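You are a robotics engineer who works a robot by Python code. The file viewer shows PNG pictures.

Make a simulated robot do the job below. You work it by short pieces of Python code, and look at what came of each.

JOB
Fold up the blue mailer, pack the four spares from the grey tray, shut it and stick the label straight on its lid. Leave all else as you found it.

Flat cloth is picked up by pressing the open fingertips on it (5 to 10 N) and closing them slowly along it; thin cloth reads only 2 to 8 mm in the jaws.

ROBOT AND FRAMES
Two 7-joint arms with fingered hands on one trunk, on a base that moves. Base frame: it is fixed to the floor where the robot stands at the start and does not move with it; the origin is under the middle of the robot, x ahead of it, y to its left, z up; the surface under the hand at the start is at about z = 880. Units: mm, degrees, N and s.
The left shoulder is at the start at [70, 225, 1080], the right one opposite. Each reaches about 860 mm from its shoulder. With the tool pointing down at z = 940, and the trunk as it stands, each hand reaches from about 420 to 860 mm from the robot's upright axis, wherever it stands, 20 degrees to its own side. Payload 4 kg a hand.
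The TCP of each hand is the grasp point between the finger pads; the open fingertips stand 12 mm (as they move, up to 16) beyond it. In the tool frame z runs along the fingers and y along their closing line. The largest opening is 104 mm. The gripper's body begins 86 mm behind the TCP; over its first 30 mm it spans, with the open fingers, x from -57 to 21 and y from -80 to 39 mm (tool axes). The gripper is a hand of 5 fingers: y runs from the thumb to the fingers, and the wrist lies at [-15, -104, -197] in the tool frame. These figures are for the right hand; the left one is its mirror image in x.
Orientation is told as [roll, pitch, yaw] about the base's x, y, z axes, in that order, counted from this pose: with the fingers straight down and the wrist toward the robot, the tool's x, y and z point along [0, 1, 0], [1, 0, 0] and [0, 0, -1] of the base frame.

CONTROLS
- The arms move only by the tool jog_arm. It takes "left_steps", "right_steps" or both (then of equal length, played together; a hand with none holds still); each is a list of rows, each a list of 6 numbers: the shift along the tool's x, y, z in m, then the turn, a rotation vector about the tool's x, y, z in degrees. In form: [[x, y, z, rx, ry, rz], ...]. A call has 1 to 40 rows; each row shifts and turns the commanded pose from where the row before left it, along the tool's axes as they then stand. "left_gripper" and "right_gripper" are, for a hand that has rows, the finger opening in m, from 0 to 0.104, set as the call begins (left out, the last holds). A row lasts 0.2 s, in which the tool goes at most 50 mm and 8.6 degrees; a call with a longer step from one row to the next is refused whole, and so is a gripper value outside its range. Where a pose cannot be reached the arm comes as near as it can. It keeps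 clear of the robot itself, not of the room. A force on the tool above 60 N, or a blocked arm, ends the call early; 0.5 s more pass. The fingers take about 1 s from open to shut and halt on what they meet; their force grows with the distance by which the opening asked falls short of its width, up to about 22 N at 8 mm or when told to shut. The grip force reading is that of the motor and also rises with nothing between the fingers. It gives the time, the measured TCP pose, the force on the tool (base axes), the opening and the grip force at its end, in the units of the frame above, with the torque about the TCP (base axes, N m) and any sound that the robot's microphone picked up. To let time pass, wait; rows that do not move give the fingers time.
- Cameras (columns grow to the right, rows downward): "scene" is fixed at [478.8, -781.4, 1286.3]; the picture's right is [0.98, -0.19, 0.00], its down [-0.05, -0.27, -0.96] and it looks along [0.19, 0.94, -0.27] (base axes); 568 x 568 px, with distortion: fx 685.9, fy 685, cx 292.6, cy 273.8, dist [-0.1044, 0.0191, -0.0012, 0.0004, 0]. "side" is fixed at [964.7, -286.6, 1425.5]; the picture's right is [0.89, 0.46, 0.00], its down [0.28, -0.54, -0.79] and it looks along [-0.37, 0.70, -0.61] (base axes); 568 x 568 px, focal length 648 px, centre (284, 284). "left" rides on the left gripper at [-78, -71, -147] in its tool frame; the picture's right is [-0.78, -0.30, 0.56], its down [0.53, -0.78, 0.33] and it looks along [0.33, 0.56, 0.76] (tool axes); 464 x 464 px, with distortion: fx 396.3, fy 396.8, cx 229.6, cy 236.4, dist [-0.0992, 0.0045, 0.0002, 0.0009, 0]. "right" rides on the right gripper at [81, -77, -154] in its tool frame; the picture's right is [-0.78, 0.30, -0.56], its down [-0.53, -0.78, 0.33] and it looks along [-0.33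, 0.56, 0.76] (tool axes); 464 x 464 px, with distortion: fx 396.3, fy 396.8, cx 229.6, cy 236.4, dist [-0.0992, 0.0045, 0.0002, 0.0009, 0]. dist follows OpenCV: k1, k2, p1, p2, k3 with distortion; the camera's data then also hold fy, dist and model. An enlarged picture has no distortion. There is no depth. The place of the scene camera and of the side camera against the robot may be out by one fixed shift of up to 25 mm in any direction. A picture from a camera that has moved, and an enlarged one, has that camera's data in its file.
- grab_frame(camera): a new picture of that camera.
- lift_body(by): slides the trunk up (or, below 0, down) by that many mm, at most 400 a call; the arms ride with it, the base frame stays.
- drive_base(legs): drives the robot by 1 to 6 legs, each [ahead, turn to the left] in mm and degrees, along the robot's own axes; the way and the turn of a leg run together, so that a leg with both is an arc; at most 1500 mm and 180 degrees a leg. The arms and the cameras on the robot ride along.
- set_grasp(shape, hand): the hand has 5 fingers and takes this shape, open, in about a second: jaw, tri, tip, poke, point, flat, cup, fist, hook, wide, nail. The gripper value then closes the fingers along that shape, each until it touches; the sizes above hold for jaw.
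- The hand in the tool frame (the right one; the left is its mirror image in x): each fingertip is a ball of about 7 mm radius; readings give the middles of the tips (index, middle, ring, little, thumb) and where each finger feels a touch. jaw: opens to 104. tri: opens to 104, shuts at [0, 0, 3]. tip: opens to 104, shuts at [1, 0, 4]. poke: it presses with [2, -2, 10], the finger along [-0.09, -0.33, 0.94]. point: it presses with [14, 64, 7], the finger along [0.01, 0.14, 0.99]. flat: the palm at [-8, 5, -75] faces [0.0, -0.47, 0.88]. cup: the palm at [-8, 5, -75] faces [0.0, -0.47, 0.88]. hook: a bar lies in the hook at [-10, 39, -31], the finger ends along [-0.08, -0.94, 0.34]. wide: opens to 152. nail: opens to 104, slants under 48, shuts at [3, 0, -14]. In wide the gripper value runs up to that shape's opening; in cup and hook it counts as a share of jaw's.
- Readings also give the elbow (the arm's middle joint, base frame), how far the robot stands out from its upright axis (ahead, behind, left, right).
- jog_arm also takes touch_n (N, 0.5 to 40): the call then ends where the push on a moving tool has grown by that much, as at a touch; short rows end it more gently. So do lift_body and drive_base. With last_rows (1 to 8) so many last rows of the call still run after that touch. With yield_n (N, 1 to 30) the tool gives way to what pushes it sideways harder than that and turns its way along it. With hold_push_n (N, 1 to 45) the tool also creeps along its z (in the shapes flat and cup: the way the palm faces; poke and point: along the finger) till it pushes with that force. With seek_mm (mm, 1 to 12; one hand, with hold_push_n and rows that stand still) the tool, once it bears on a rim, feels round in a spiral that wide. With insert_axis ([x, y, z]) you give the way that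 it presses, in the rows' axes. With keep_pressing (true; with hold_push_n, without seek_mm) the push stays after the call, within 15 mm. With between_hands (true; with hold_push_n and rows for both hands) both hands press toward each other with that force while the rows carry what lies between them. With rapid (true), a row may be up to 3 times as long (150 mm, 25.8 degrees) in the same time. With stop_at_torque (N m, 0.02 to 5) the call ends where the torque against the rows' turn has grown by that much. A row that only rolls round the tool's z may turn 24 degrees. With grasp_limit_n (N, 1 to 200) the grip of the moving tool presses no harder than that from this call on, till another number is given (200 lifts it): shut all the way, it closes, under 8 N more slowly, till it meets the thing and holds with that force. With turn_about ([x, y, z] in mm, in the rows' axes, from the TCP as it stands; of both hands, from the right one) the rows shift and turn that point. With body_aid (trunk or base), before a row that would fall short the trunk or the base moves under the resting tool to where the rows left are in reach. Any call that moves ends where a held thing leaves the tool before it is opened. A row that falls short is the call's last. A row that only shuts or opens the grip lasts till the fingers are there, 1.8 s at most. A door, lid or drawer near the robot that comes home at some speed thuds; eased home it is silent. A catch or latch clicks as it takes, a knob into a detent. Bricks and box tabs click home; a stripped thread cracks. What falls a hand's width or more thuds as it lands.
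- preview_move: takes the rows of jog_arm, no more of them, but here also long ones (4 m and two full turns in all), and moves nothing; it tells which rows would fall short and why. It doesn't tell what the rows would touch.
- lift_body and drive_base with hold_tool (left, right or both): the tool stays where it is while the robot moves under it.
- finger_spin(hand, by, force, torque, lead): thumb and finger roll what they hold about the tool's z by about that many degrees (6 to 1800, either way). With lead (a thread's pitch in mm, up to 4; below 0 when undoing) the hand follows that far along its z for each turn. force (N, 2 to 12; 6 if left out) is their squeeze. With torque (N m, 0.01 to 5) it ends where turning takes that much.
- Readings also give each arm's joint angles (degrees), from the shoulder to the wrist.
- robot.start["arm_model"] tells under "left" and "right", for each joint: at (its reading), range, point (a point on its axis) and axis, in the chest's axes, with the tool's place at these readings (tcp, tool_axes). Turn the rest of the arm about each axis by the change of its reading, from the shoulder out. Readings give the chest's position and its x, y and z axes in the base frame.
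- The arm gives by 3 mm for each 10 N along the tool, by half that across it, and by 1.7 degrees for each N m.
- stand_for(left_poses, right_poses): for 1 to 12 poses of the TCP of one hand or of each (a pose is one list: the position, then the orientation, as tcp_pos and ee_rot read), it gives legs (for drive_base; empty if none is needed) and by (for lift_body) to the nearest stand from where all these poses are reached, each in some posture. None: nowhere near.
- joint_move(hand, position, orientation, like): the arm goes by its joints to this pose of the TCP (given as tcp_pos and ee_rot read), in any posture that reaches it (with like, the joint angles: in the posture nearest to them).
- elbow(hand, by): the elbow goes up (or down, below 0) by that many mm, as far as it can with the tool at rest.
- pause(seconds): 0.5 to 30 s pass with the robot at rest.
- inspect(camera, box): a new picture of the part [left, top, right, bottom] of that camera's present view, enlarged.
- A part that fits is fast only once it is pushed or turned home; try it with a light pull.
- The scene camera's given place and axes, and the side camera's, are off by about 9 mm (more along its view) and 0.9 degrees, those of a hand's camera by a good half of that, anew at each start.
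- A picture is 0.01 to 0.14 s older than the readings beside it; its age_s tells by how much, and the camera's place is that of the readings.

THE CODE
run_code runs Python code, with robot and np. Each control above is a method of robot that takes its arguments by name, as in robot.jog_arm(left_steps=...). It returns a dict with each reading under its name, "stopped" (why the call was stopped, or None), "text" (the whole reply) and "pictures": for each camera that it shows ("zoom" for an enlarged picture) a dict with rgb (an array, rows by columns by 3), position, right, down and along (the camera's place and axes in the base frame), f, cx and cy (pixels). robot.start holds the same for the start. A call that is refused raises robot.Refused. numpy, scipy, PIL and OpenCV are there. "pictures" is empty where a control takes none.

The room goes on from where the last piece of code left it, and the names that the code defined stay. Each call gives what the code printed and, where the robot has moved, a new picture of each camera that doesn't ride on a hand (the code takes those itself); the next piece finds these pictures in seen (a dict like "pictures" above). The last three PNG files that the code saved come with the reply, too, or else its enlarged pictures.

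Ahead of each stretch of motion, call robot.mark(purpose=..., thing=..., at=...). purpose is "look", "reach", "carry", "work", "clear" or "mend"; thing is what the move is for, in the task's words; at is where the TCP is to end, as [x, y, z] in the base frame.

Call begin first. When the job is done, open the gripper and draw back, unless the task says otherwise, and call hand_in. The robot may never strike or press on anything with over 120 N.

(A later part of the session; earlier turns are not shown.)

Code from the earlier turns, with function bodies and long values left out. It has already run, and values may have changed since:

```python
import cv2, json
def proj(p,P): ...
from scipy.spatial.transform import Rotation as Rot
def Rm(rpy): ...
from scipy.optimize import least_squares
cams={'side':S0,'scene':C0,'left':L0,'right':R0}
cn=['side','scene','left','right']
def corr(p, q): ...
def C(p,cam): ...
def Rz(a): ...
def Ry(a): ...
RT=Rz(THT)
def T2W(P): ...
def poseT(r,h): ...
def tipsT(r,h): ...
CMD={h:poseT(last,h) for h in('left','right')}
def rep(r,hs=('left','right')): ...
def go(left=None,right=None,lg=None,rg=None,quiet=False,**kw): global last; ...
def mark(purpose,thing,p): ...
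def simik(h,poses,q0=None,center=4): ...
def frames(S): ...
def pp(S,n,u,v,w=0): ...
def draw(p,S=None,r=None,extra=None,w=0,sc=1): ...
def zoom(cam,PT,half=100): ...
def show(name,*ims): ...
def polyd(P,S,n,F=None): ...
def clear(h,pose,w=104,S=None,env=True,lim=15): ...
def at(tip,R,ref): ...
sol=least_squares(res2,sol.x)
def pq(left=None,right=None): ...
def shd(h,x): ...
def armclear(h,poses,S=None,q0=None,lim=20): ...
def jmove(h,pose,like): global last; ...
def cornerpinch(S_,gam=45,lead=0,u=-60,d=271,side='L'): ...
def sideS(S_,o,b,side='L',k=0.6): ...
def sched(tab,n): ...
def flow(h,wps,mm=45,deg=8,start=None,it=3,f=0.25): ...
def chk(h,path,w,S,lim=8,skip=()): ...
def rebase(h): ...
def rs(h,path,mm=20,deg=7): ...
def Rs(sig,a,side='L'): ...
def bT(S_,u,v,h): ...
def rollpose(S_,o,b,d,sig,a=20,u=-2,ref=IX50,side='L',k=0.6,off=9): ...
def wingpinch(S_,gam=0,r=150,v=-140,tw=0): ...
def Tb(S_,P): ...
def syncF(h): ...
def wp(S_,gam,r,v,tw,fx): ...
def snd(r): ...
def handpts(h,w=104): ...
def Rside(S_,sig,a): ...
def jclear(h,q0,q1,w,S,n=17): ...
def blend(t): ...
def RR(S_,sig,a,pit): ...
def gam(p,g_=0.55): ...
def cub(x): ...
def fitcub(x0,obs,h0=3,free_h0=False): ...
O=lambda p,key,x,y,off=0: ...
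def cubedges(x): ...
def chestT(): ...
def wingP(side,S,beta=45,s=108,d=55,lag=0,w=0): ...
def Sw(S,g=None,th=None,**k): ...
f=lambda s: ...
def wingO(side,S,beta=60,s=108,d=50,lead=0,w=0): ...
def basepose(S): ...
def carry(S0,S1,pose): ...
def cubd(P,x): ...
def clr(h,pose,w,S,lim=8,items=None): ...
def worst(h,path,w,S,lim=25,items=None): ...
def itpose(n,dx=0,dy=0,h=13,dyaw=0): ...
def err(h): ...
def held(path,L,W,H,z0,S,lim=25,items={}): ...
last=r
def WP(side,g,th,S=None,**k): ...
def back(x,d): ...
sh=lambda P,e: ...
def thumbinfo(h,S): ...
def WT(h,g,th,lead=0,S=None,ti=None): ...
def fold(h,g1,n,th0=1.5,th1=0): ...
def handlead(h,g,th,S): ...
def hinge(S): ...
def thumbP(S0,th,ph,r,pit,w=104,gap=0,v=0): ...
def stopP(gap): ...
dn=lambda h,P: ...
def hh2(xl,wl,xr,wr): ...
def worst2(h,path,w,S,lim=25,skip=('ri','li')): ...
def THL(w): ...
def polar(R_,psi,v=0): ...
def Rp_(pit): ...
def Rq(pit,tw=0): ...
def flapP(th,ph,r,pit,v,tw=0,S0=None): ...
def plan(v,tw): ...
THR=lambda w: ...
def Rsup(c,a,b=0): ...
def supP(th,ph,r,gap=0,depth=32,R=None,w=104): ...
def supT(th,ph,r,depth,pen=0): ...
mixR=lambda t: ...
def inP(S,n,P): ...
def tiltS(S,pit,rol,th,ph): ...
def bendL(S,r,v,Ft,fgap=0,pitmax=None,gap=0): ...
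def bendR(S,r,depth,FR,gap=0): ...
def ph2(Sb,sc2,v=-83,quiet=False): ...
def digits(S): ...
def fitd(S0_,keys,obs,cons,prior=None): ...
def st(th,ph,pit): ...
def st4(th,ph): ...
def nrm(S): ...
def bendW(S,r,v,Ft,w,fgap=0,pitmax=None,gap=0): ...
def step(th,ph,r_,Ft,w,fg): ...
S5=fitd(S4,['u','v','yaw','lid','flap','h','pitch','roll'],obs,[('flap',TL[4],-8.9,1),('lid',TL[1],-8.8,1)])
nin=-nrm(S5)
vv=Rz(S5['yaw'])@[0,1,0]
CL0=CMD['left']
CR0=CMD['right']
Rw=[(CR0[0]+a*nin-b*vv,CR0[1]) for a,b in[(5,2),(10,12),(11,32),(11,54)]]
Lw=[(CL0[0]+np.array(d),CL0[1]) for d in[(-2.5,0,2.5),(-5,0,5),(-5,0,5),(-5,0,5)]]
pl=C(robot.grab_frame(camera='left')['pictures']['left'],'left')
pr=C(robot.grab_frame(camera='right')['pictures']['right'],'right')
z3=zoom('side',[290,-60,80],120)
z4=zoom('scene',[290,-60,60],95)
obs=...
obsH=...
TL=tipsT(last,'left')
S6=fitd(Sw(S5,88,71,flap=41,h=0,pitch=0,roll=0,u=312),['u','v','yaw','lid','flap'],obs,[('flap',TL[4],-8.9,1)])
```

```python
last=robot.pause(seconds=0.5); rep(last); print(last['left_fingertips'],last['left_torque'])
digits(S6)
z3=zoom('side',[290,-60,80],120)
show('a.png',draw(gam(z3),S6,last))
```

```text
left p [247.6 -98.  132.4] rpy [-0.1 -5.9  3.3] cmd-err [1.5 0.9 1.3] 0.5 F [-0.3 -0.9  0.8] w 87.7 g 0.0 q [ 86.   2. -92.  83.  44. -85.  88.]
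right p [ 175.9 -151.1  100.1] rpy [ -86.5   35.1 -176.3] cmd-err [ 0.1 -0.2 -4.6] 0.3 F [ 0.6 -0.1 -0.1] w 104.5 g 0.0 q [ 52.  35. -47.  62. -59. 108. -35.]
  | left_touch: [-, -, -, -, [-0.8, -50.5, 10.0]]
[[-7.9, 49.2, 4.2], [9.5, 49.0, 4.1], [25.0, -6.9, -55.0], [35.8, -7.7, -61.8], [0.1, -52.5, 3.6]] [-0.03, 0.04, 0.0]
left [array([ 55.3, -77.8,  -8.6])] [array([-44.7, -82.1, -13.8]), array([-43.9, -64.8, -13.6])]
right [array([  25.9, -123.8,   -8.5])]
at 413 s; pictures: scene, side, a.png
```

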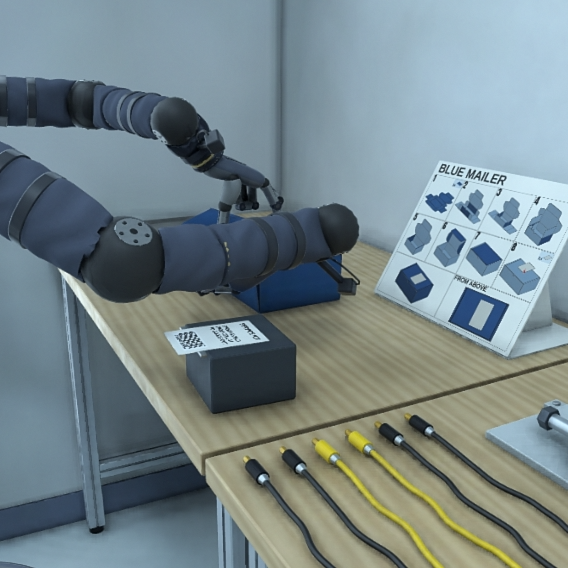

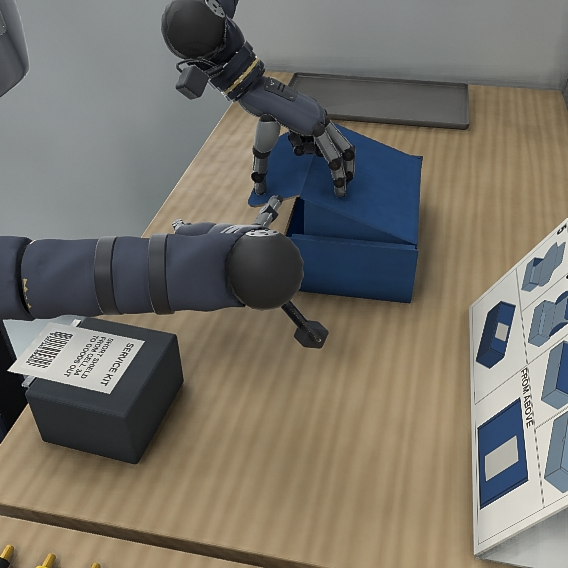

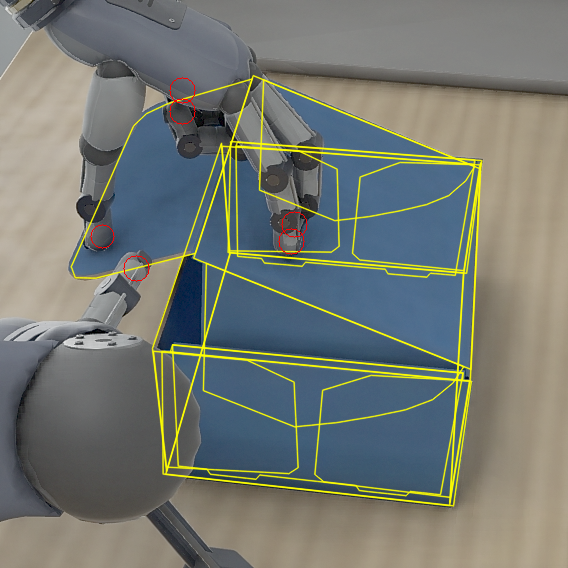

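```python
S6=Sw(S6,88,71.4,u=314.2,v=-21.5,yaw=1.4)
def pushL(S,r,v,pit,Fn,Ft,w=104,gap=0):
    Rf,_=frames(S)['flap']; F=-Rf[:,2]*Fn+Rf[:,0]*Ft   # force on the thumb
    R=Rz(S['yaw'])@Ry(-pit)@Rm([0,0,0]); f=R.T@F; th=np.array([0.3,-(w/2+7.5),2.8])+np.array([0.3*f[0],1.15*f[1],0])
    p=pp(S,'flap',313.87+r,v,-(8.7+gap))-R@th
    return (p-R@(f*[0.25,0.25,0.3])-eL1,R),(p,R)
eL1=np.array([1.2,0.8,1.0])
tabP=[(71.4,40.6,55.3,6,0.8,0),(66,38.5,56,1,0.4,0),(61,38,56,-3,0.3,0),(60,47,55,-2,1.7,0.8),(59.5,58,53.8,1,3.4,1.6),(59,70,52.6,5,5,2.2),(58.7,81,51.6,9,5.2,1.3),(58.5,92,50.7,13,5.3,0.5),(58.5,101,50,16,5.4,0)]
LP=[];LPa=[]
for th,ph,r_,pit,Fn,Ft in tabP:
    S=Sw(S6,88,th,flap=ph); c,a=pushL(S,r_,-80,pit,Fn,Ft); LP.append(c); LPa.append((a,S))
    print(th,ph,c[0].round(1),{k:v[:2] for k,v in worst2('left',[a],104,S,20,skip=('ri','li','th')).items()},clear('left',a,104,S,lim=3).get('flap'))
simik('left',LP)
def holdP(R,w,ub=-66,vb=-119.5,pen=0): return at(bT(S6,ub,vb,85.4+7.5-pen),R,THR(w))
Rcur=CMD['right'][1]; res=[]
Sx=[Sw(S6,88,71,flap=41),Sw(S6,88,59,flap=70),Sw(S6,88,68,flap=103)]; Fx=[frames(S) for S in Sx]
for w in(50,70):
  P_,r_,N_=handpts('right',w); m=np.array([n!='th2' for n in N_])
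  for yaw in(90,75,60,45,30,15):
    for pit in(0,15,30,45):
      for rol in(-53,-35,-20,0,20):
        z=np.array([np.cos(np.radians(yaw))*np.cos(np.radians(pit)),np.sin(np.radians(yaw))*np.cos(np.radians(pit)),-np.sin(np.radians(pit))]); y=np.array([0,0,-1.]); y=y-z*(y@z); y/=np.linalg.norm(y)
        R=np.c_[np.cross(y,z),y,z]@Rz(-rol)
        x=holdP(R,w)
        if shd('right',x)>600: continue
        Q=P_[m]@R.T+x[0]; d=min((polyd(Q,S,n,F)-r_[m]).min() for S,F in zip(Sx,Fx) for n in('front','outR','flap','lid','wR')); dt=(Q[:,2]-r_[m]).min()
        if d<4 or dt<15: continue
        hh=min(hh2(LP[i],104,x,w)[0] for i in(2,8))
        res.append((round(np.degrees(Rot.from_matrix(Rcur.T@R).magnitude())),w,yaw,pit,rol,round(d),round(dt),hh,round(shd('right',x)),(R.T@[0,0,-1]).round(2)))
res.sort(key=lambda t:t[0])
for t in res[:40]: print(t)
```

```text
71.4 40.6 [ 254.3 -104.1  131.4] {'lid': (12, np.str_('mi2'))} (1, 'th2')
66 38.5 [ 258.4 -104.   146.8] {'lid': (14, np.str_('mi2'))} (1, 'th2')
61 38 [ 264.4 -103.8  160. ] {'lid': (16, np.str_('mi2'))} (1, 'th2')
60 47 [ 268.9 -103.7  155.3] {'lid': (14, np.str_('mi2'))} (0, 'th2')
59.5 58 [ 275.  -103.6  150. ] {'lid': (14, np.str_('mi2'))} (-1, 'th2')
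59 70 [ 282.9 -103.4  146.2] {'lid': (18, np.str_('mi2'))} (-2, 'th2')
58.7 81 [ 288.5 -103.2  143.9] {} (-3, 'th2')
58.5 92 [ 295.  -103.1  142.5] {'lid': (15, np.str_('th0')), 'flap': (15, np.str_('th0'))} (-3, 'th2')
58.5 101 [ 301.  -102.9  141.7] {'lid': (10, np.str_('th0')), 'flap': (10, np.str_('th0'))} (-4, 'th2')
left ik maxerr 0.0 min margin 22 end q [ 87.   1. -95.  77.  35. -77.  88.] min elbow h 332
(12, 70, 90, 15, -53, 9, 32, 35, 595, array([0.8, 0.6, 0.3]))
(17, 50, 75, 0, -53, 8, 29, 35, 571, array([0.8, 0.6, 0. ]))
(17, 70, 75, 0, -53, 7, 23, 35, 566, array([0.8, 0.6, 0. ]))
(20, 50, 90, 0, -35, 7, 20, 35, 597, array([0.6, 0.8, 0. ]))
(20, 50, 75, 15, -53, 10, 43, 35, 556, array([0.8, 0.6, 0.3]))
(20, 70, 75, 15, -53, 9, 32, 35, 550, array([0.8, 0.6, 0.3]))
(23, 50, 90, 15, -35, 10, 31, 35, 579, array([0.6, 0.8, 0.3]))
(23, 70, 90, 15, -35, 9, 15, 35, 576, array([0.6, 0.8, 0.3]))
(26, 50, 75, 0, -35, 6, 20, 35, 549, array([0.6, 0.8, 0. ]))
(27, 50, 90, 30, -53, 10, 47, 35, 587, array([0.7, 0.5, 0.5]))
(27, 50, 75, 15, -35, 10, 31, 35, 535, array([0.6, 0.8, 0.3]))
(27, 70, 90, 30, -53, 11, 37, 35, 580, array([0.7, 0.5, 0.5]))
(27, 70, 75, 15, -35, 9, 15, 35, 531, array([0.6, 0.8, 0.3]))
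(31, 50, 75, 30, -53, 11, 47, 35, 549, array([0.7, 0.5, 0.5]))
(31, 70, 75, 30, -53, 11, 37, 35, 542, array([0.7, 0.5, 0.5]))
(32, 50, 60, 0, -53, 7, 29, 35, 522, array([0.8, 0.6, 0. ]))
(32, 70, 60, 0, -53, 5, 23, 35, 517, array([0.8, 0.6, 0. ]))
(33, 50, 90, 30, -35, 9, 36, 35, 565, array([0.5, 0.7, 0.5]))
(33, 50, 60, 15, -53, 9, 43, 35, 510, array([0.8, 0.6, 0.3]))
(33, 70, 90, 30, -35, 11, 23, 35, 561, array([0.5, 0.7, 0.5]))
(33, 70, 60, 15, -53, 8, 32, 35, 504, array([0.8, 0.6, 0.3]))
(35, 50, 75, 30, -35, 11, 36, 35, 529, array([0.5, 0.7, 0.5]))
(35, 70, 75, 30, -35, 11, 23, 35, 525, array([0.5, 0.7, 0.5]))
(36, 50, 60, 15, -35, 10, 31, 35, 490, array([0.6, 0.8, 0.3]))
(36, 70, 60, 15, -35, 8, 15, 35, 487, array([0.6, 0.8, 0.3]))
(41, 50, 60, 30, -53, 7, 47, 35, 510, array([0.7, 0.5, 0.5]))
(41, 70, 60, 30, -53, 10, 37, 35, 503, array([0.7, 0.5, 0.5]))
(42, 50, 90, 45, -53, 7, 54, 34, 578, array([0.6, 0.4, 0.7]))
(42, 50, 60, 30, -35, 12, 36, 23, 493, array([0.5, 0.7, 0.5]))
(42, 70, 90, 45, -53, 9, 46, 35, 571, array([0.6, 0.4, 0.7]))
(42, 70, 60, 30, -35, 10, 23, 26, 488, array([0.5, 0.7, 0.5]))
(43, 50, 75, 30, -20, 11, 31, 30, 511, array([0.3, 0.8, 0.5]))
(43, 70, 75, 30, -20, 11, 15, 34, 509, array([0.3, 0.8, 0.5]))
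(44, 50, 90, 30, -20, 9, 31, 34, 546, array([0.3, 0.8, 0.5]))
(44, 70, 90, 30, -20, 11, 15, 35, 545, array([0.3, 0.8, 0.5]))
(45, 50, 75, 45, -53, 8, 54, 28, 551, array([0.6, 0.4, 0.7]))
(45, 70, 75, 45, -53, 10, 46, 24, 543, array([0.6, 0.4, 0.7]))
(46, 50, 90, 45, -35, 7, 45, 30, 558, array([0.4, 0.6, 0.7]))
(46, 50, 75, 45, -35, 8, 45, 12, 533, array([0.4, 0.6, 0.7]))
(46, 70, 90, 45, -35, 8, 34, 30, 553, array([0.4, 0.6, 0.7]))
at 413 s; pictures: none, as the robot has not moved
```

```python
def Rypr(yaw,pit,rol):
    z=np.array([np.cos(np.radians(yaw))*np.cos(np.radians(pit)),np.sin(np.radians(yaw))*np.cos(np.radians(pit)),-np.sin(np.radians(pit))]); y=np.array([0,0,-1.]); y=y-z*(y@z); y/=np.linalg.norm(y)
    return np.c_[np.cross(y,z),y,z]@Rz(-rol)
RH=Rypr(73,20,-45); wH=60
hP=holdP(RH,wH,pen=2)
RP=flow('right',[holdP(RH,wH,vb=-124,pen=-26)],mm=20,deg=6)+[holdP(RH,wH,vb=-120.5,pen=-14),holdP(RH,wH,pen=-4),hP]
print(len(RP),[x[0].round() for x in RP]); o=simik('right',RP); print(armclear('right',RP,None,lim=50))
for S in(Sw(S6,88,71,flap=41),Sw(S6,88,61,flap=38)): print(worst('right',RP,wH,S,lim=12,items={}), worst('right',RP[:2],104,S,lim=12,items={}))
print(clr('right',hP,wH,Sw(S6,88,68,flap=103),15,{}))
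Lup=[pushL(Sw(S6,88,th,flap=ph),r_,-80,pit,0,0,gap=g)[0] for th,ph,r_,pit,g in[(69,39,56,4,2),(65,38,57,0,2),(61,37,57,-3,1)]]
print([x[0].round() for x in Lup],CMD['left'][0]); print(pq(Lup,RP))
```

```text
8 [array([ 185., -151.,  103.]), array([ 195., -151.,  101.]), array([ 204., -151.,   99.]), array([ 213., -151.,   97.]), array([ 223., -151.,   95.]), array([ 223., -147.,   83.]), array([ 223., -146.,   73.]), array([ 223., -146.,   67.])]
right ik maxerr 0.0 min margin 14 end q [ 64.  43. -71.  74. -60.  80. -23.] min elbow h 210
{}
{'flap': (8, 'th2', 0), 'wR': (1, 'th2', 7), 'eFR': (0, 'th2', 7), 'outR': (-2, 'th2', 7), 'rimR': (-2, 'th2', 7), 'inR': (-1, 'th2', 7)} {'flap': (9, 'th2', 1), 'lid': (8, 'th2', 1)}
{'wR': (0, 'th2', 7), 'eFR': (0, 'th2', 7), 'outR': (-2, 'th2', 7), 'rimR': (-2, 'th2', 7), 'inR': (-1, 'th2', 7)} {}
{'front': (12, 'th2'), 'flap': (6, 'th2'), 'eFR': (0, 'th2'), 'outR': (-2, 'th2'), 'rimR': (-2, 'th2'), 'inR': (-1, 'th2'), 'wR': (1, 'th2')}
[array([ 255., -104.,  141.]), array([ 258., -104.,  151.]), array([ 263., -104.,  162.])] [246.1 -98.9 131.1]
every row is in reach
at 413 s; pictures: scene, side
```

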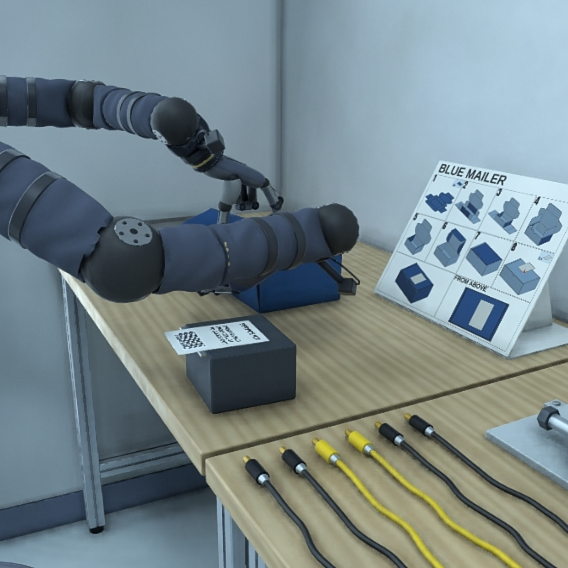

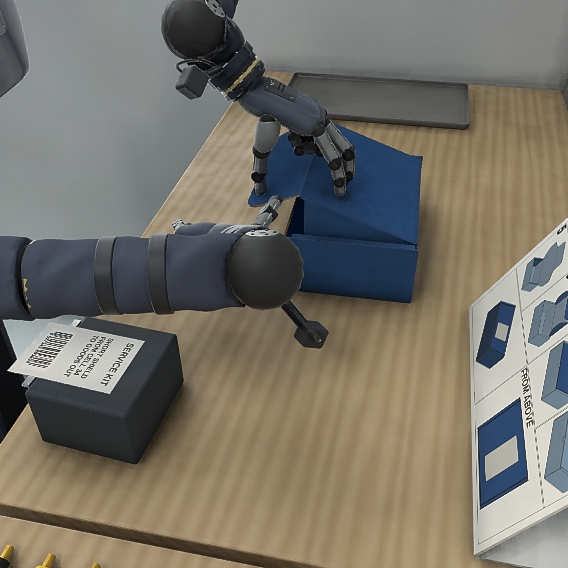

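```python
Ra=flow('right',[holdP(RH,wH,vb=-125,pen=-24),holdP(RH,wH,vb=-120,pen=-11)],mm=20,deg=6,it=2)
mark('reach','mailer',Ra[-1][0])
r=go(left=Lup,right=Ra,lg=104,rg=wH)
z3=zoom('side',[260,-110,100],80); pl=C(robot.grab_frame(camera='left')['pictures']['left'],'left'); pr=C(robot.grab_frame(camera='right')['pictures']['right'],'right')
S=Sw(S6,88,61,flap=37)
show('a.png',draw(gam(z3),S,last),gam(z3)['rgb'])
show('b.png',draw(gam(pl),S,last,sc=1.5),draw(gam(pr),S,last,sc=1.5))
print(last['right_fingertips'],Tb(S6,tipsT(last,'right')[4]))
```

```text
left p [ 264.5 -102.   163. ] rpy [-0.1  3.1  1.6] cmd-err [1.2 1.8 1.1] 0.2 F [0.3 0.5 0.6] w 98.6 g 0.1 q [ 89.  -1. -86.  72.  55. -84.  75.]
right p [ 222.7 -147.    77.3] rpy [ -62.9   41.6 -178.1] cmd-err [ 0.2 -0.3 -2.4] 0.1 F [ 0.   0.  -0.3] w 60.6 g 0.0 q [ 54.  39. -50.  74. -73.  89. -19.]
  | left joints allow a turn about the tool's z of: [110.0, -50.0]
  | right joints allow a turn about the tool's z of: [360.0, -270.0]
Traceback (most recent call last):
  File "code243", line 5, in <module>
    z3=zoom('side',[260,-110,100],80); pl=C(robot.grab_frame(camera='left')['pictures']['left'],'left'); pr=C(robot.grab_frame(camera='right')['pictures']['right'],'right')
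  File "code14", line 113, in zoom
    base=C(cams[cam],cam) if cam in('side','scene') else C(robot.grab_frame(camera=cam)['pictures'][cam],cam)
         ~^^^^^^^^^^^^^^^
  File "code8", line 2, in C
    def C(p,cam): return corr(p,Q[cam])
                                ~^^^^^
IndexError: only integers, slices (`:`), ellipsis (`...`), numpy.newaxis (`None`) and integer or boolean arrays are valid indices
at 416 s; pictures: scene, side
```

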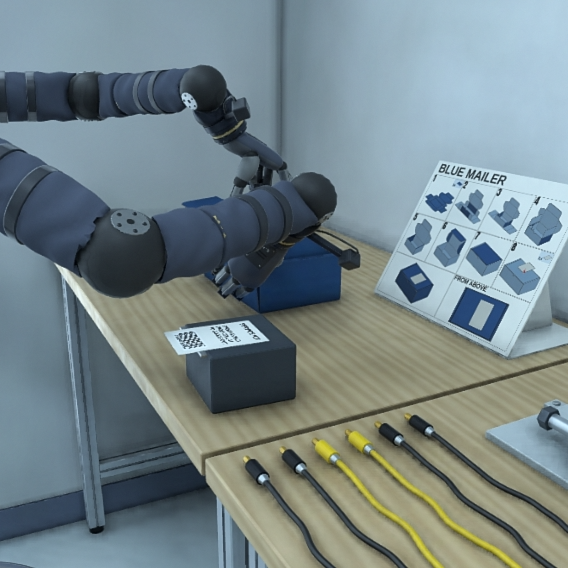

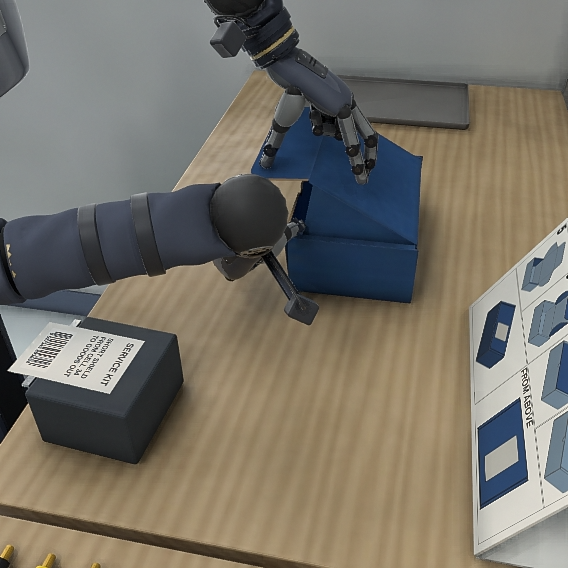

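```python
import gc
print(type(sol),getattr(sol,'x',np.zeros(0)).shape,cn if 'cn' in globals() else None)
QC={c:np.array(sol.x[6*i:6*i+6]) for i,c in enumerate(cn)}
for c in QC: print(c,QC[c].round(2))
t_=corr(cams['side'],QC['side']); print(t_['position']-z3['position'],t_['along']-z3['along'],t_['right']-z3['right'])
t_=corr(cams['scene'],QC['scene']); print(t_['position']-z4['position'],t_['along']-z4['along'])
print(sol.x[24])
```

```text
<class 'scipy.optimize._optimize.OptimizeResult'> (85,) ['side', 'scene', 'left', 'right']
side [ 3.3  6.1  3.7 -0.6 -0.7  0.2]
scene [ 7.   6.8 26.4 -0.8  0.6 -0.4]
left [ -1.9   0.2 -21.   -0.1  -0.1  -0.2]
right [-1.  -1.1 19.4  0.1  0.1 -0. ]
[0. 0. 0.] [0. 0. 0.] [0. 0. 0.]
[0. 0. 0.] [0. 0. 0.]
883.4201914909062
at 416 s; pictures: none, as the robot has not moved
```

```python
def C(p,cam): return corr(p,QC[cam])
Q=QC
def hc(h): return C(robot.grab_frame(camera=h)['pictures'][h],h)
z3=zoom('side',[260,-110,100],70); pl=hc('left'); pr=hc('right')
S=Sw(S6,88,61,flap=37)
show('a.png',draw(gam(z3),S,last),gam(z3)['rgb'])
show('b.png',draw(gam(pl),S,last,sc=1.5),draw(gam(pr),S,last,sc=1.5))
zr=zoom('right',tipsT(last,'right')[4],70); zl=zoom('left',tipsT(last,'right')[4],70)
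show('c.png',draw(gam(zl),None,last),draw(gam(zr),None,last))
print(last['right_fingertips'],Tb(S6,tipsT(last,'right')[4]))
```

```text
[[6.2, 37.2, 3.9], [-10.2, 36.6, 3.8], [-27.7, 38.1, 0.6], [-43.6, 40.3, -11.8], [0.4, -38.0, 3.0]] [ -65.  -120.5  101.2]
at 416 s; pictures: a.png, b.png, c.png
```

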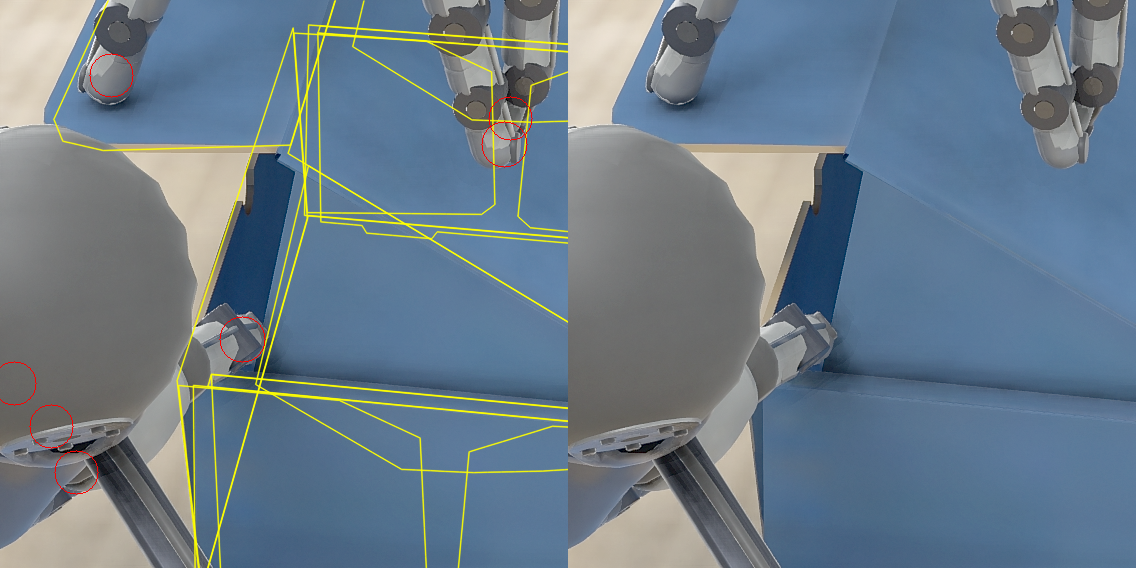

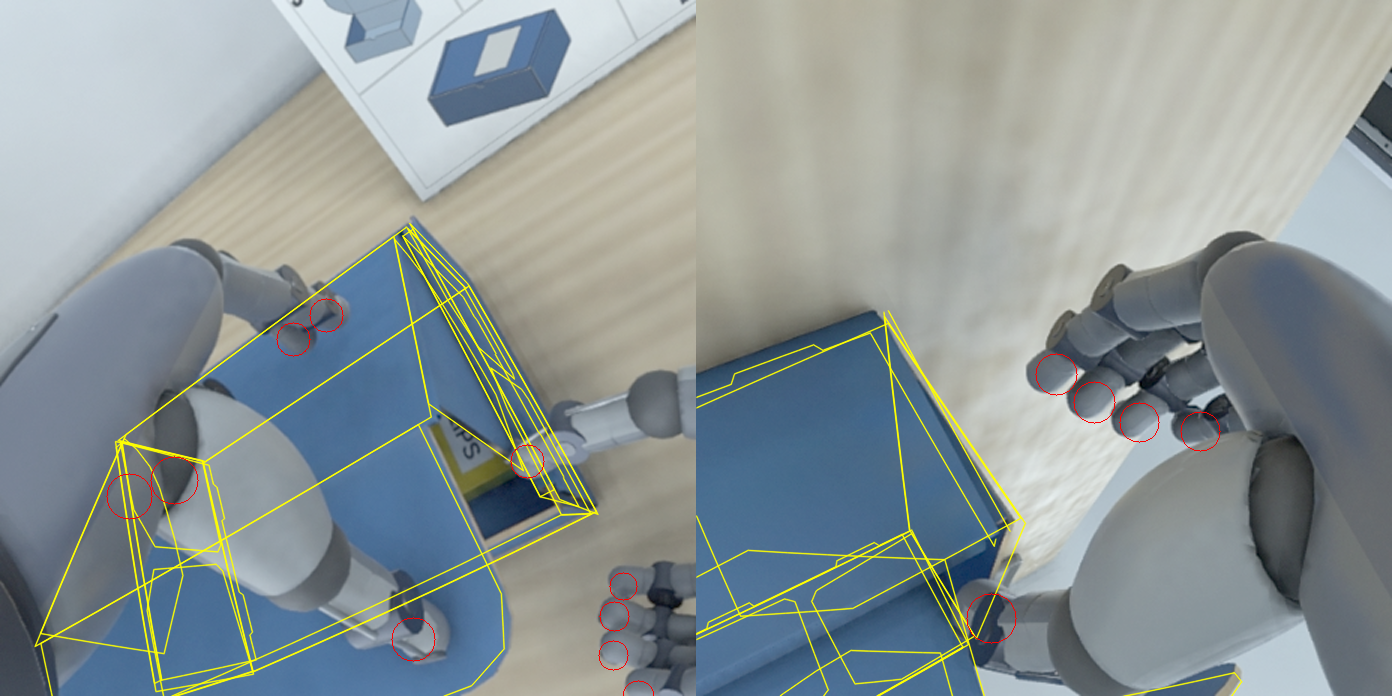

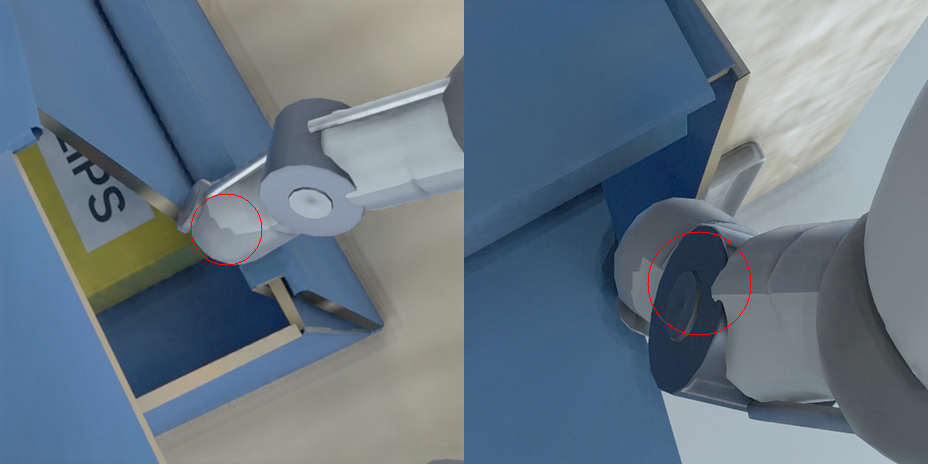

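```python
CR0=CMD['right']
Rh=[(CR0[0]+[-1.5,-2,-7.5],CR0[1]),(CR0[0]+[-1.5,-2,-15.5],CR0[1])]
mark('work','mailer',Rh[-1][0])
r=go(right=Rh)
zl=zoom('left',tipsT(last,'right')[4],70); zr=zoom('right',tipsT(last,'right')[4],70); z3=zoom('side',[260,-110,100],70)
show('c.png',draw(gam(zl),None,last),draw(gam(zr),None,last),gam(z3)['rgb'])
print(last['right_fingertips'],Tb(S6,tipsT(last,'right')[4]))
```

```text
right p [ 221.1 -149.    64.5] rpy [ -63.    42.  -178.2] cmd-err [ 0.  -0.4  0.3] 0.4 F [ 0.5 -0.5  3.5] w 62.4 g 0.0 q [ 52.  39. -51.  74. -73.  88. -20.]
  | right_touch: [-, -, -, -, [0.9, -37.4, 6.2]]
  | right joints allow a turn about the tool's z of: [360.0, -270.0]
[[6.2, 37.2, 3.9], [-10.2, 36.6, 3.8], [-27.7, 38.1, 0.6], [-43.6, 40.3, -11.8], [-2.1, -40.7, 2.9]] [ -66.4 -121.5   92.1]
at 416 s; pictures: scene, side, c.png
```

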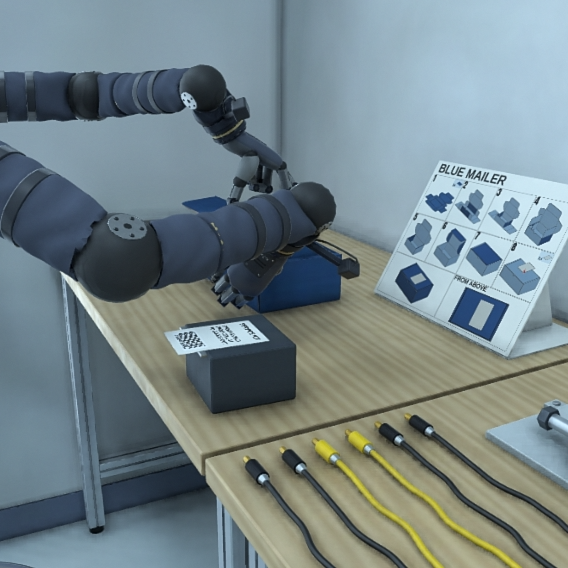

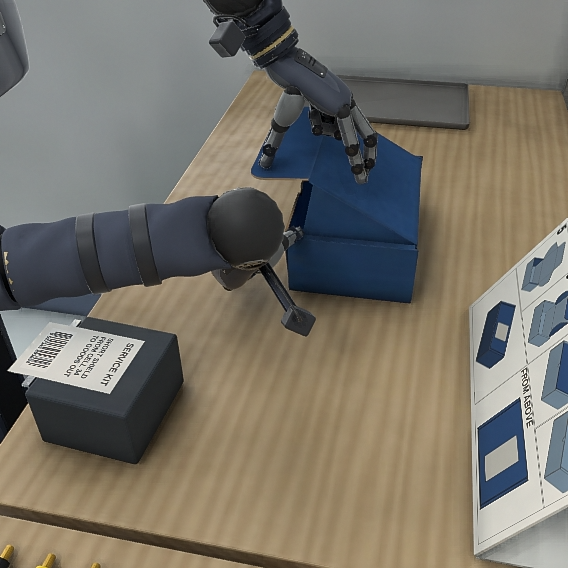

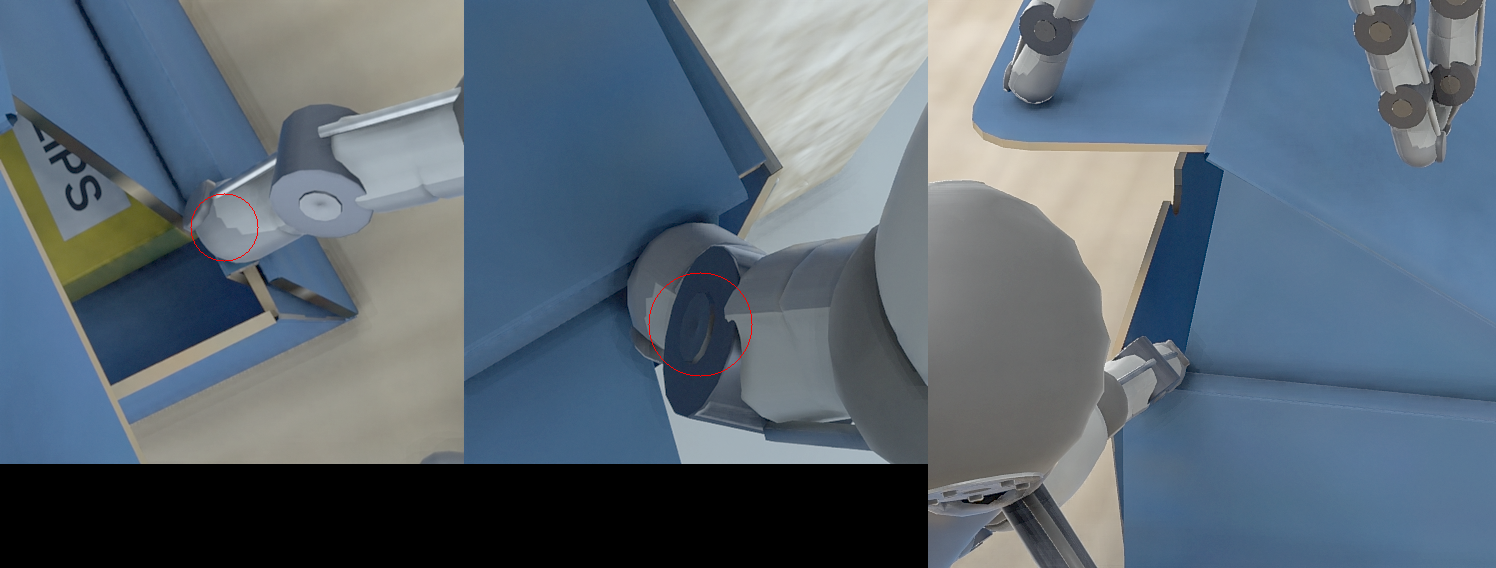

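```python
S6=Sw(S6,v=-23,u=313.7)
def LPf(tab): return [pushL(Sw(S6,88,th,flap=ph),r_,-82,pit,Fn,Ft)[0] for th,ph,r_,pit,Fn,Ft in tab]
La=LPf([(61,39,56.5,-3,0.5,0),(60,47,55.3,-2,1.7,0.8),(59.5,57,54,1,3.2,1.5),(59,67,53,4,4.7,2.1),(58.7,76,52,7,5.2,1.7)])
CR0=CMD['right']; Rh=[(CR0[0]+np.array(d),CR0[1]) for d in[(0,0,-4),(-0.5,0,-6.5),(-1.5,0,-6.5),(-2.5,0,-6.5),(-3,0,-6.5)]]
mark('work','front flap of the mailer',La[-1][0])
r=go(left=La,right=Rh)
z3=zoom('side',[280,-60,100],110); z4=zoom('scene',[270,-40,90],95); pl=hc('left'); pr=hc('right')
S=Sw(S6,88,58.7,flap=76)
show('a.png',draw(gam(z3),S,last),draw(gam(z4),S,last))
show('b.png',draw(gam(pl),S,last,sc=1.5),draw(gam(pr),S,last,sc=1.5))
print(last['left_fingertips'],last['right_fingertips'][4]); digits(S)
```

```text
left p [ 282.5 -106.8  148.1] rpy [ 0.  -6.6  1.2] cmd-err [-3.1 -0.1  3.1] 0.5 F [-4.3  0.2  1.4] w 98.6 g 0.1 q [ 88.  -0. -91.  74.  46. -79.  81.]
right p [ 218.5 -148.2   61.8] rpy [ -63.5   42.9 -178.7] cmd-err [0.5 0.5 4.1] 1.4 F [ 2.5 -2.   9.5] w 63.1 g 0.0 q [ 52.  40. -50.  74. -73.  88. -20.]
  | left_touch: [-, -, -, -, [0.4, -61.8, 6.1]]
  | right_touch: [-, -, -, -, [1.2, -38.6, 6.1]]
  | left joints allow a turn about the tool's z of: [110.0, -50.0]
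  | right joints allow a turn about the tool's z of: [360.0, -270.0]
[[-9.1, 59.2, 3.4], [8.6, 59.5, 4.2], [25.0, -6.9, -55.0], [35.8, -7.7, -61.8], [0.2, -64.2, 0.1]] [-1.3, -42.7, 2.9]
left [array([ 51.1, -82.6, -14. ])] [array([-72.1, -92.4, -28.7]), array([-72.9, -74.7, -28.3])]
right [array([  63.8, -119.7,   42.8])]
at 418 s; pictures: scene, side, a.png, b.png
```

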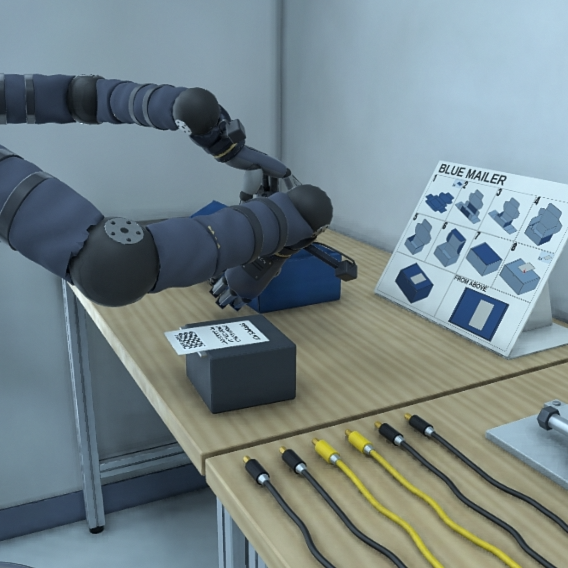

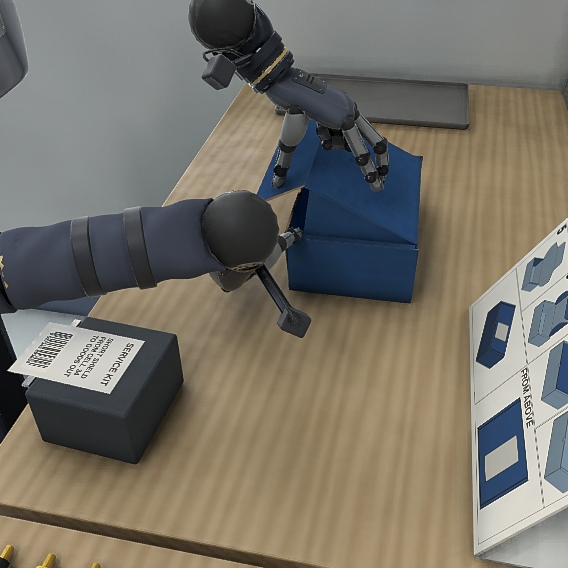

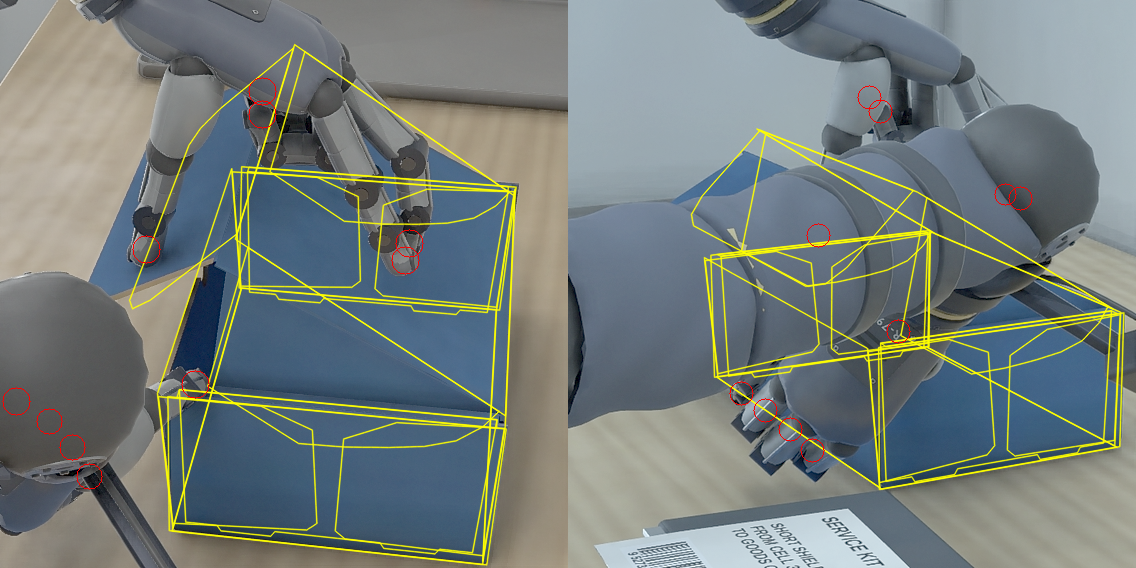

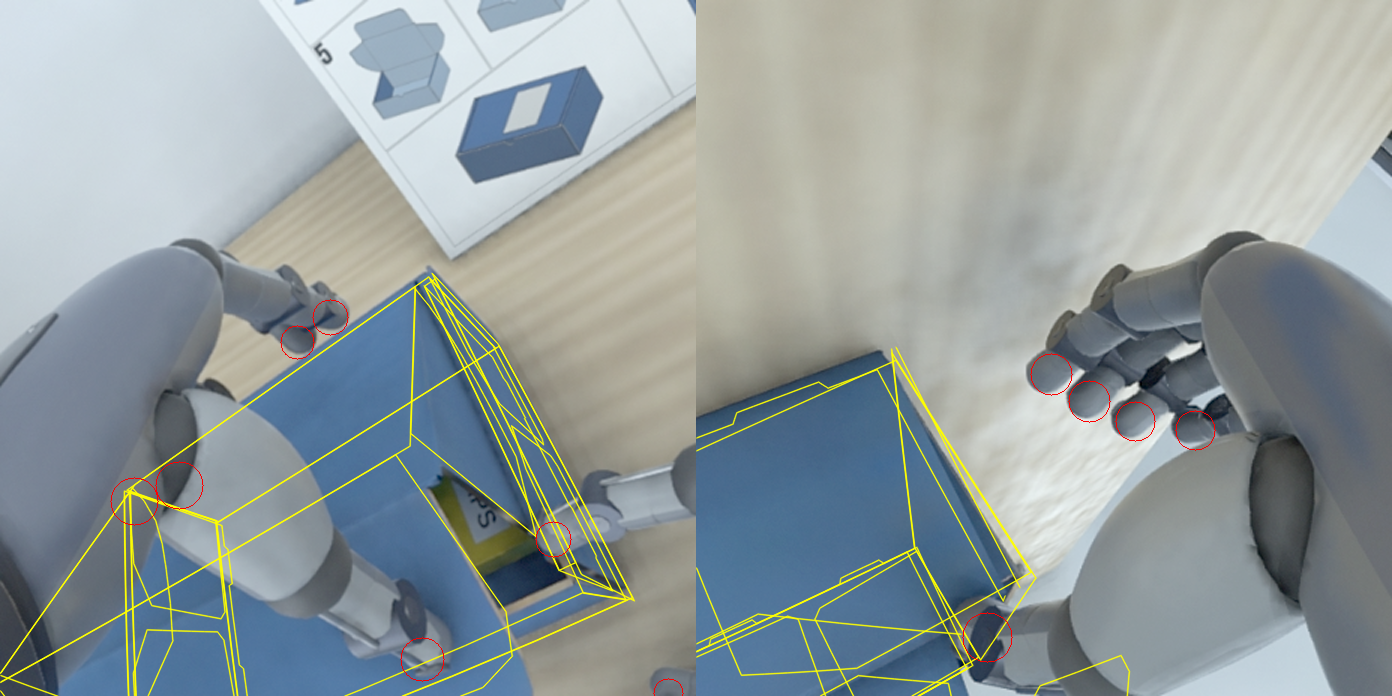

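```python
z3=zoom('side',[250,-60,120],70); 
show('a.png',cv2.resize(gam(z3)['rgb'],None,fx=2,fy=2,interpolation=cv2.INTER_CUBIC))
z4=zoom('scene',[240,60,130],50)
show('b.png',gam(z4)['rgb'])
```

```text
at 418 s; pictures: a.png, b.png
```

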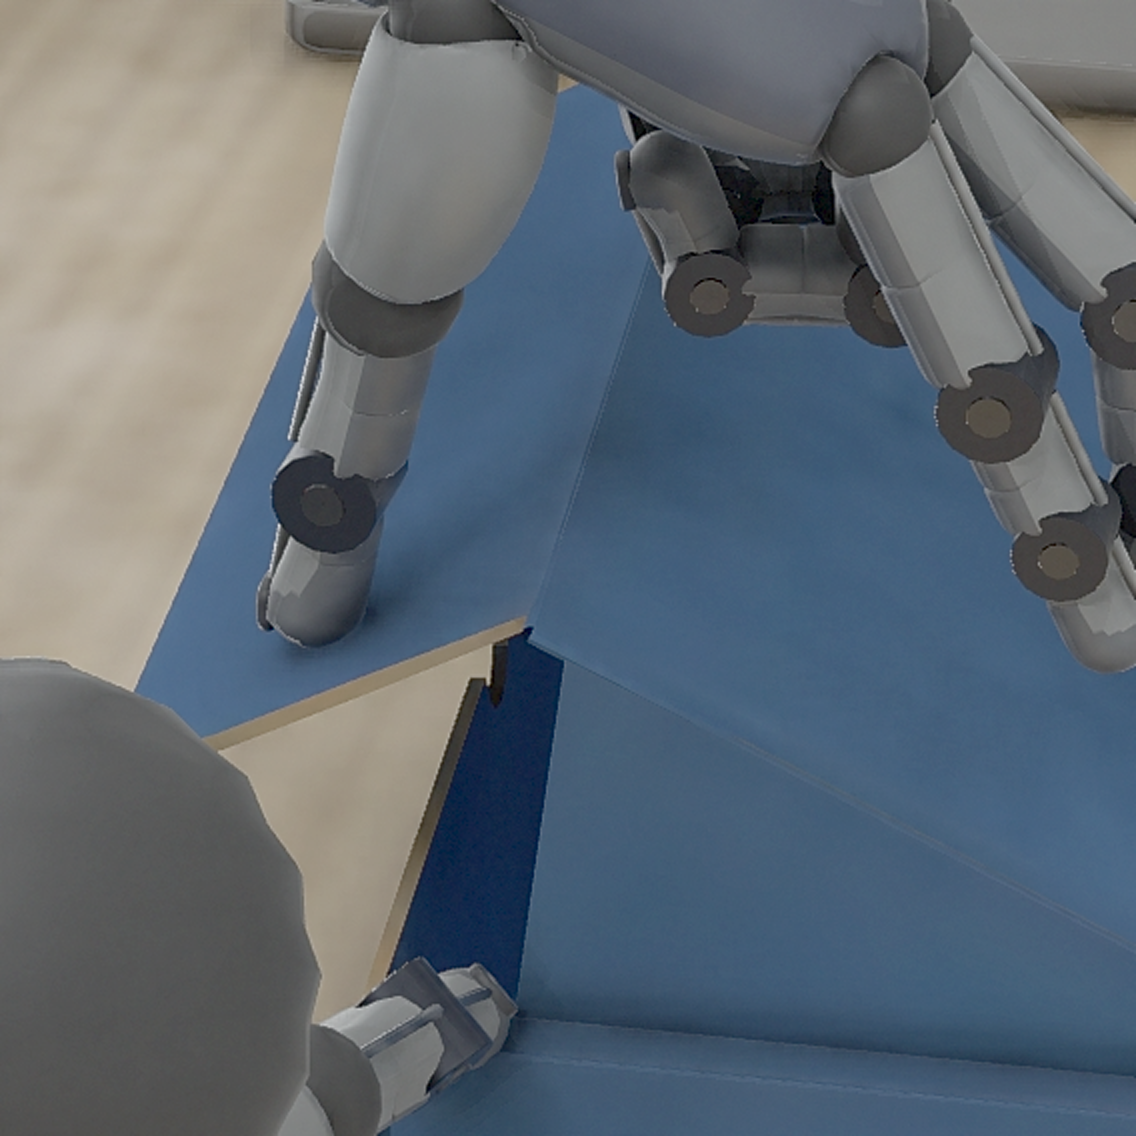

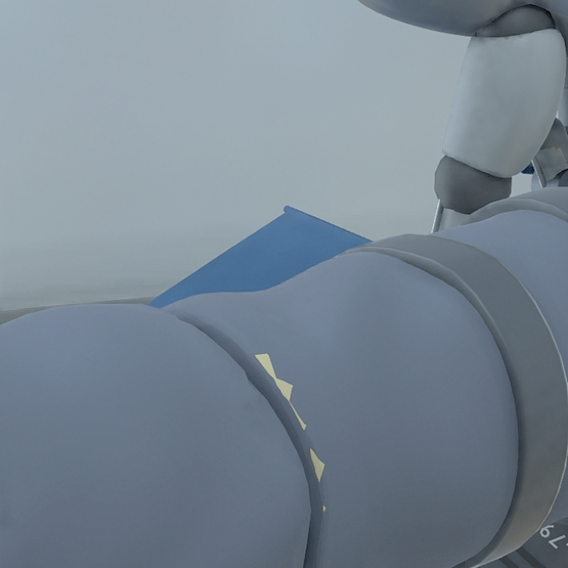

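```python
def ldist(p,S,n,A,B,px):
    a=proj(p,T2W(pp(S,n,*A))); b=proj(p,T2W(pp(S,n,*B))); d=(b-a)/np.linalg.norm(b-a); e=np.array(px)-a
    return (d[0]*e[1]-d[1]*e[0])*np.linalg.norm(T2W(pp(S,n,*A))-p['position'])/p['f']
def f(x):
    S=Sw(S6,88,x[0],flap=x[1],v=x[2],u=x[3]); r=[]
    for p,n,u,v,px,py in[(z3,'lid',313.87,-110.9,531/2,636/2),(z4,'lid',313.87,110.9,287,210)]:
        P=T2W(pp(S,n,u,v,0)); r+=list((proj(p,P)-[px,py])*np.linalg.norm(P-p['position'])/p['f'])
    r+=[ldist(z3,S,'flap',(313.87,-106,0),(370,-106,0),(215/2,744/2)),ldist(z3,S,'flap',(389.9,-85,-1.4),(389.9,85,-1.4),(135/2,692/2)),ldist(z3,S,'flap',(389.9,-85,-1.4),(389.9,85,-1.4),(310/2,290/2)),ldist(z4,S,'flap',(313.87,106,-1.4),(370,106,-1.4),(152,301)),ldist(z3,S,'lid',(160,-111,-1),(313,-111,-1),(1130/2,952/2))]
    return r+[0.5*(x[2]+21.5),0.5*(x[3]-314)]
s=least_squares(f,[66,52,-21.5,314]); print(s.x.round(1),s.fun.round(1))
S7=Sw(S6,88,s.x[0],flap=s.x[1],v=s.x[2],u=s.x[3])
last=robot.pause(seconds=0.5); rep(last); digits(S7)
def moments(S):
    x=poseT(last,'left'); P=x[0]+x[1]@np.array(last['left_touch'][4]); F=-RT.T@np.array(last['left_contact_force']); Rf=frames(S)['flap'][0]
    ax=Rz(S['yaw'])@[0,-1,0]
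    print('contact r',(inP(S,'flap',P)-[313.87,0,0]).round(1),'Fn',round(F@Rf[:,2],2),'Ft',round(-F@Rf[:,0],2),'Mflap',round(np.cross(P-pp(S,'flap',313.87,0,0),F)@ax/1000,3),'Mlid',round(np.cross(P-pp(S,'lid',160.39,0,0),F)@ax/1000,3))
print(last['left_touch']); moments(S7)
```

```text
[ 64.9  54.4 -22.4 312.7] [-0.   0.3  0.1 -0.2  0.4  0.   0.6  0.2 -1.2 -0.5 -0.7]
left p [ 281.9 -106.5  147.8] rpy [ 0.1 -6.5  1.1] cmd-err [-3.7  0.3  2.8] 0.6 F [-4.4  0.4  2.4] w 98.0 g 0.1 q [ 88.  -0. -91.  74.  46. -79.  81.]
right p [ 219.7 -148.9   62.2] rpy [ -63.6   42.9 -178.9] cmd-err [ 1.7 -0.3  4.5] 1.4 F [ 2.3 -2.3 12.7] w 63.1 g 0.0 q [ 52.  40. -50.  75. -73.  87. -20.]
  | left_touch: [-, -, -, -, [-0.2, -58.6, 7.0]]
  | right_touch: [-, -, -, -, [0.1, -38.4, 6.6]]
left [array([ 35.3, -82.3,  -6.1])] [array([-76.2, -92.7, -37.1]), array([-77. , -75. , -36.6])]
right [array([  36. , -121.2,   51.1])] 
[None, None, None, None, [-0.2, -58.6, 7.0]]
contact r [ 36.2 -83.1   0. ] Fn 4.17 Ft 2.69 Mflap 0.151 Mlid 0.188
at 419 s; pictures: scene, side
```

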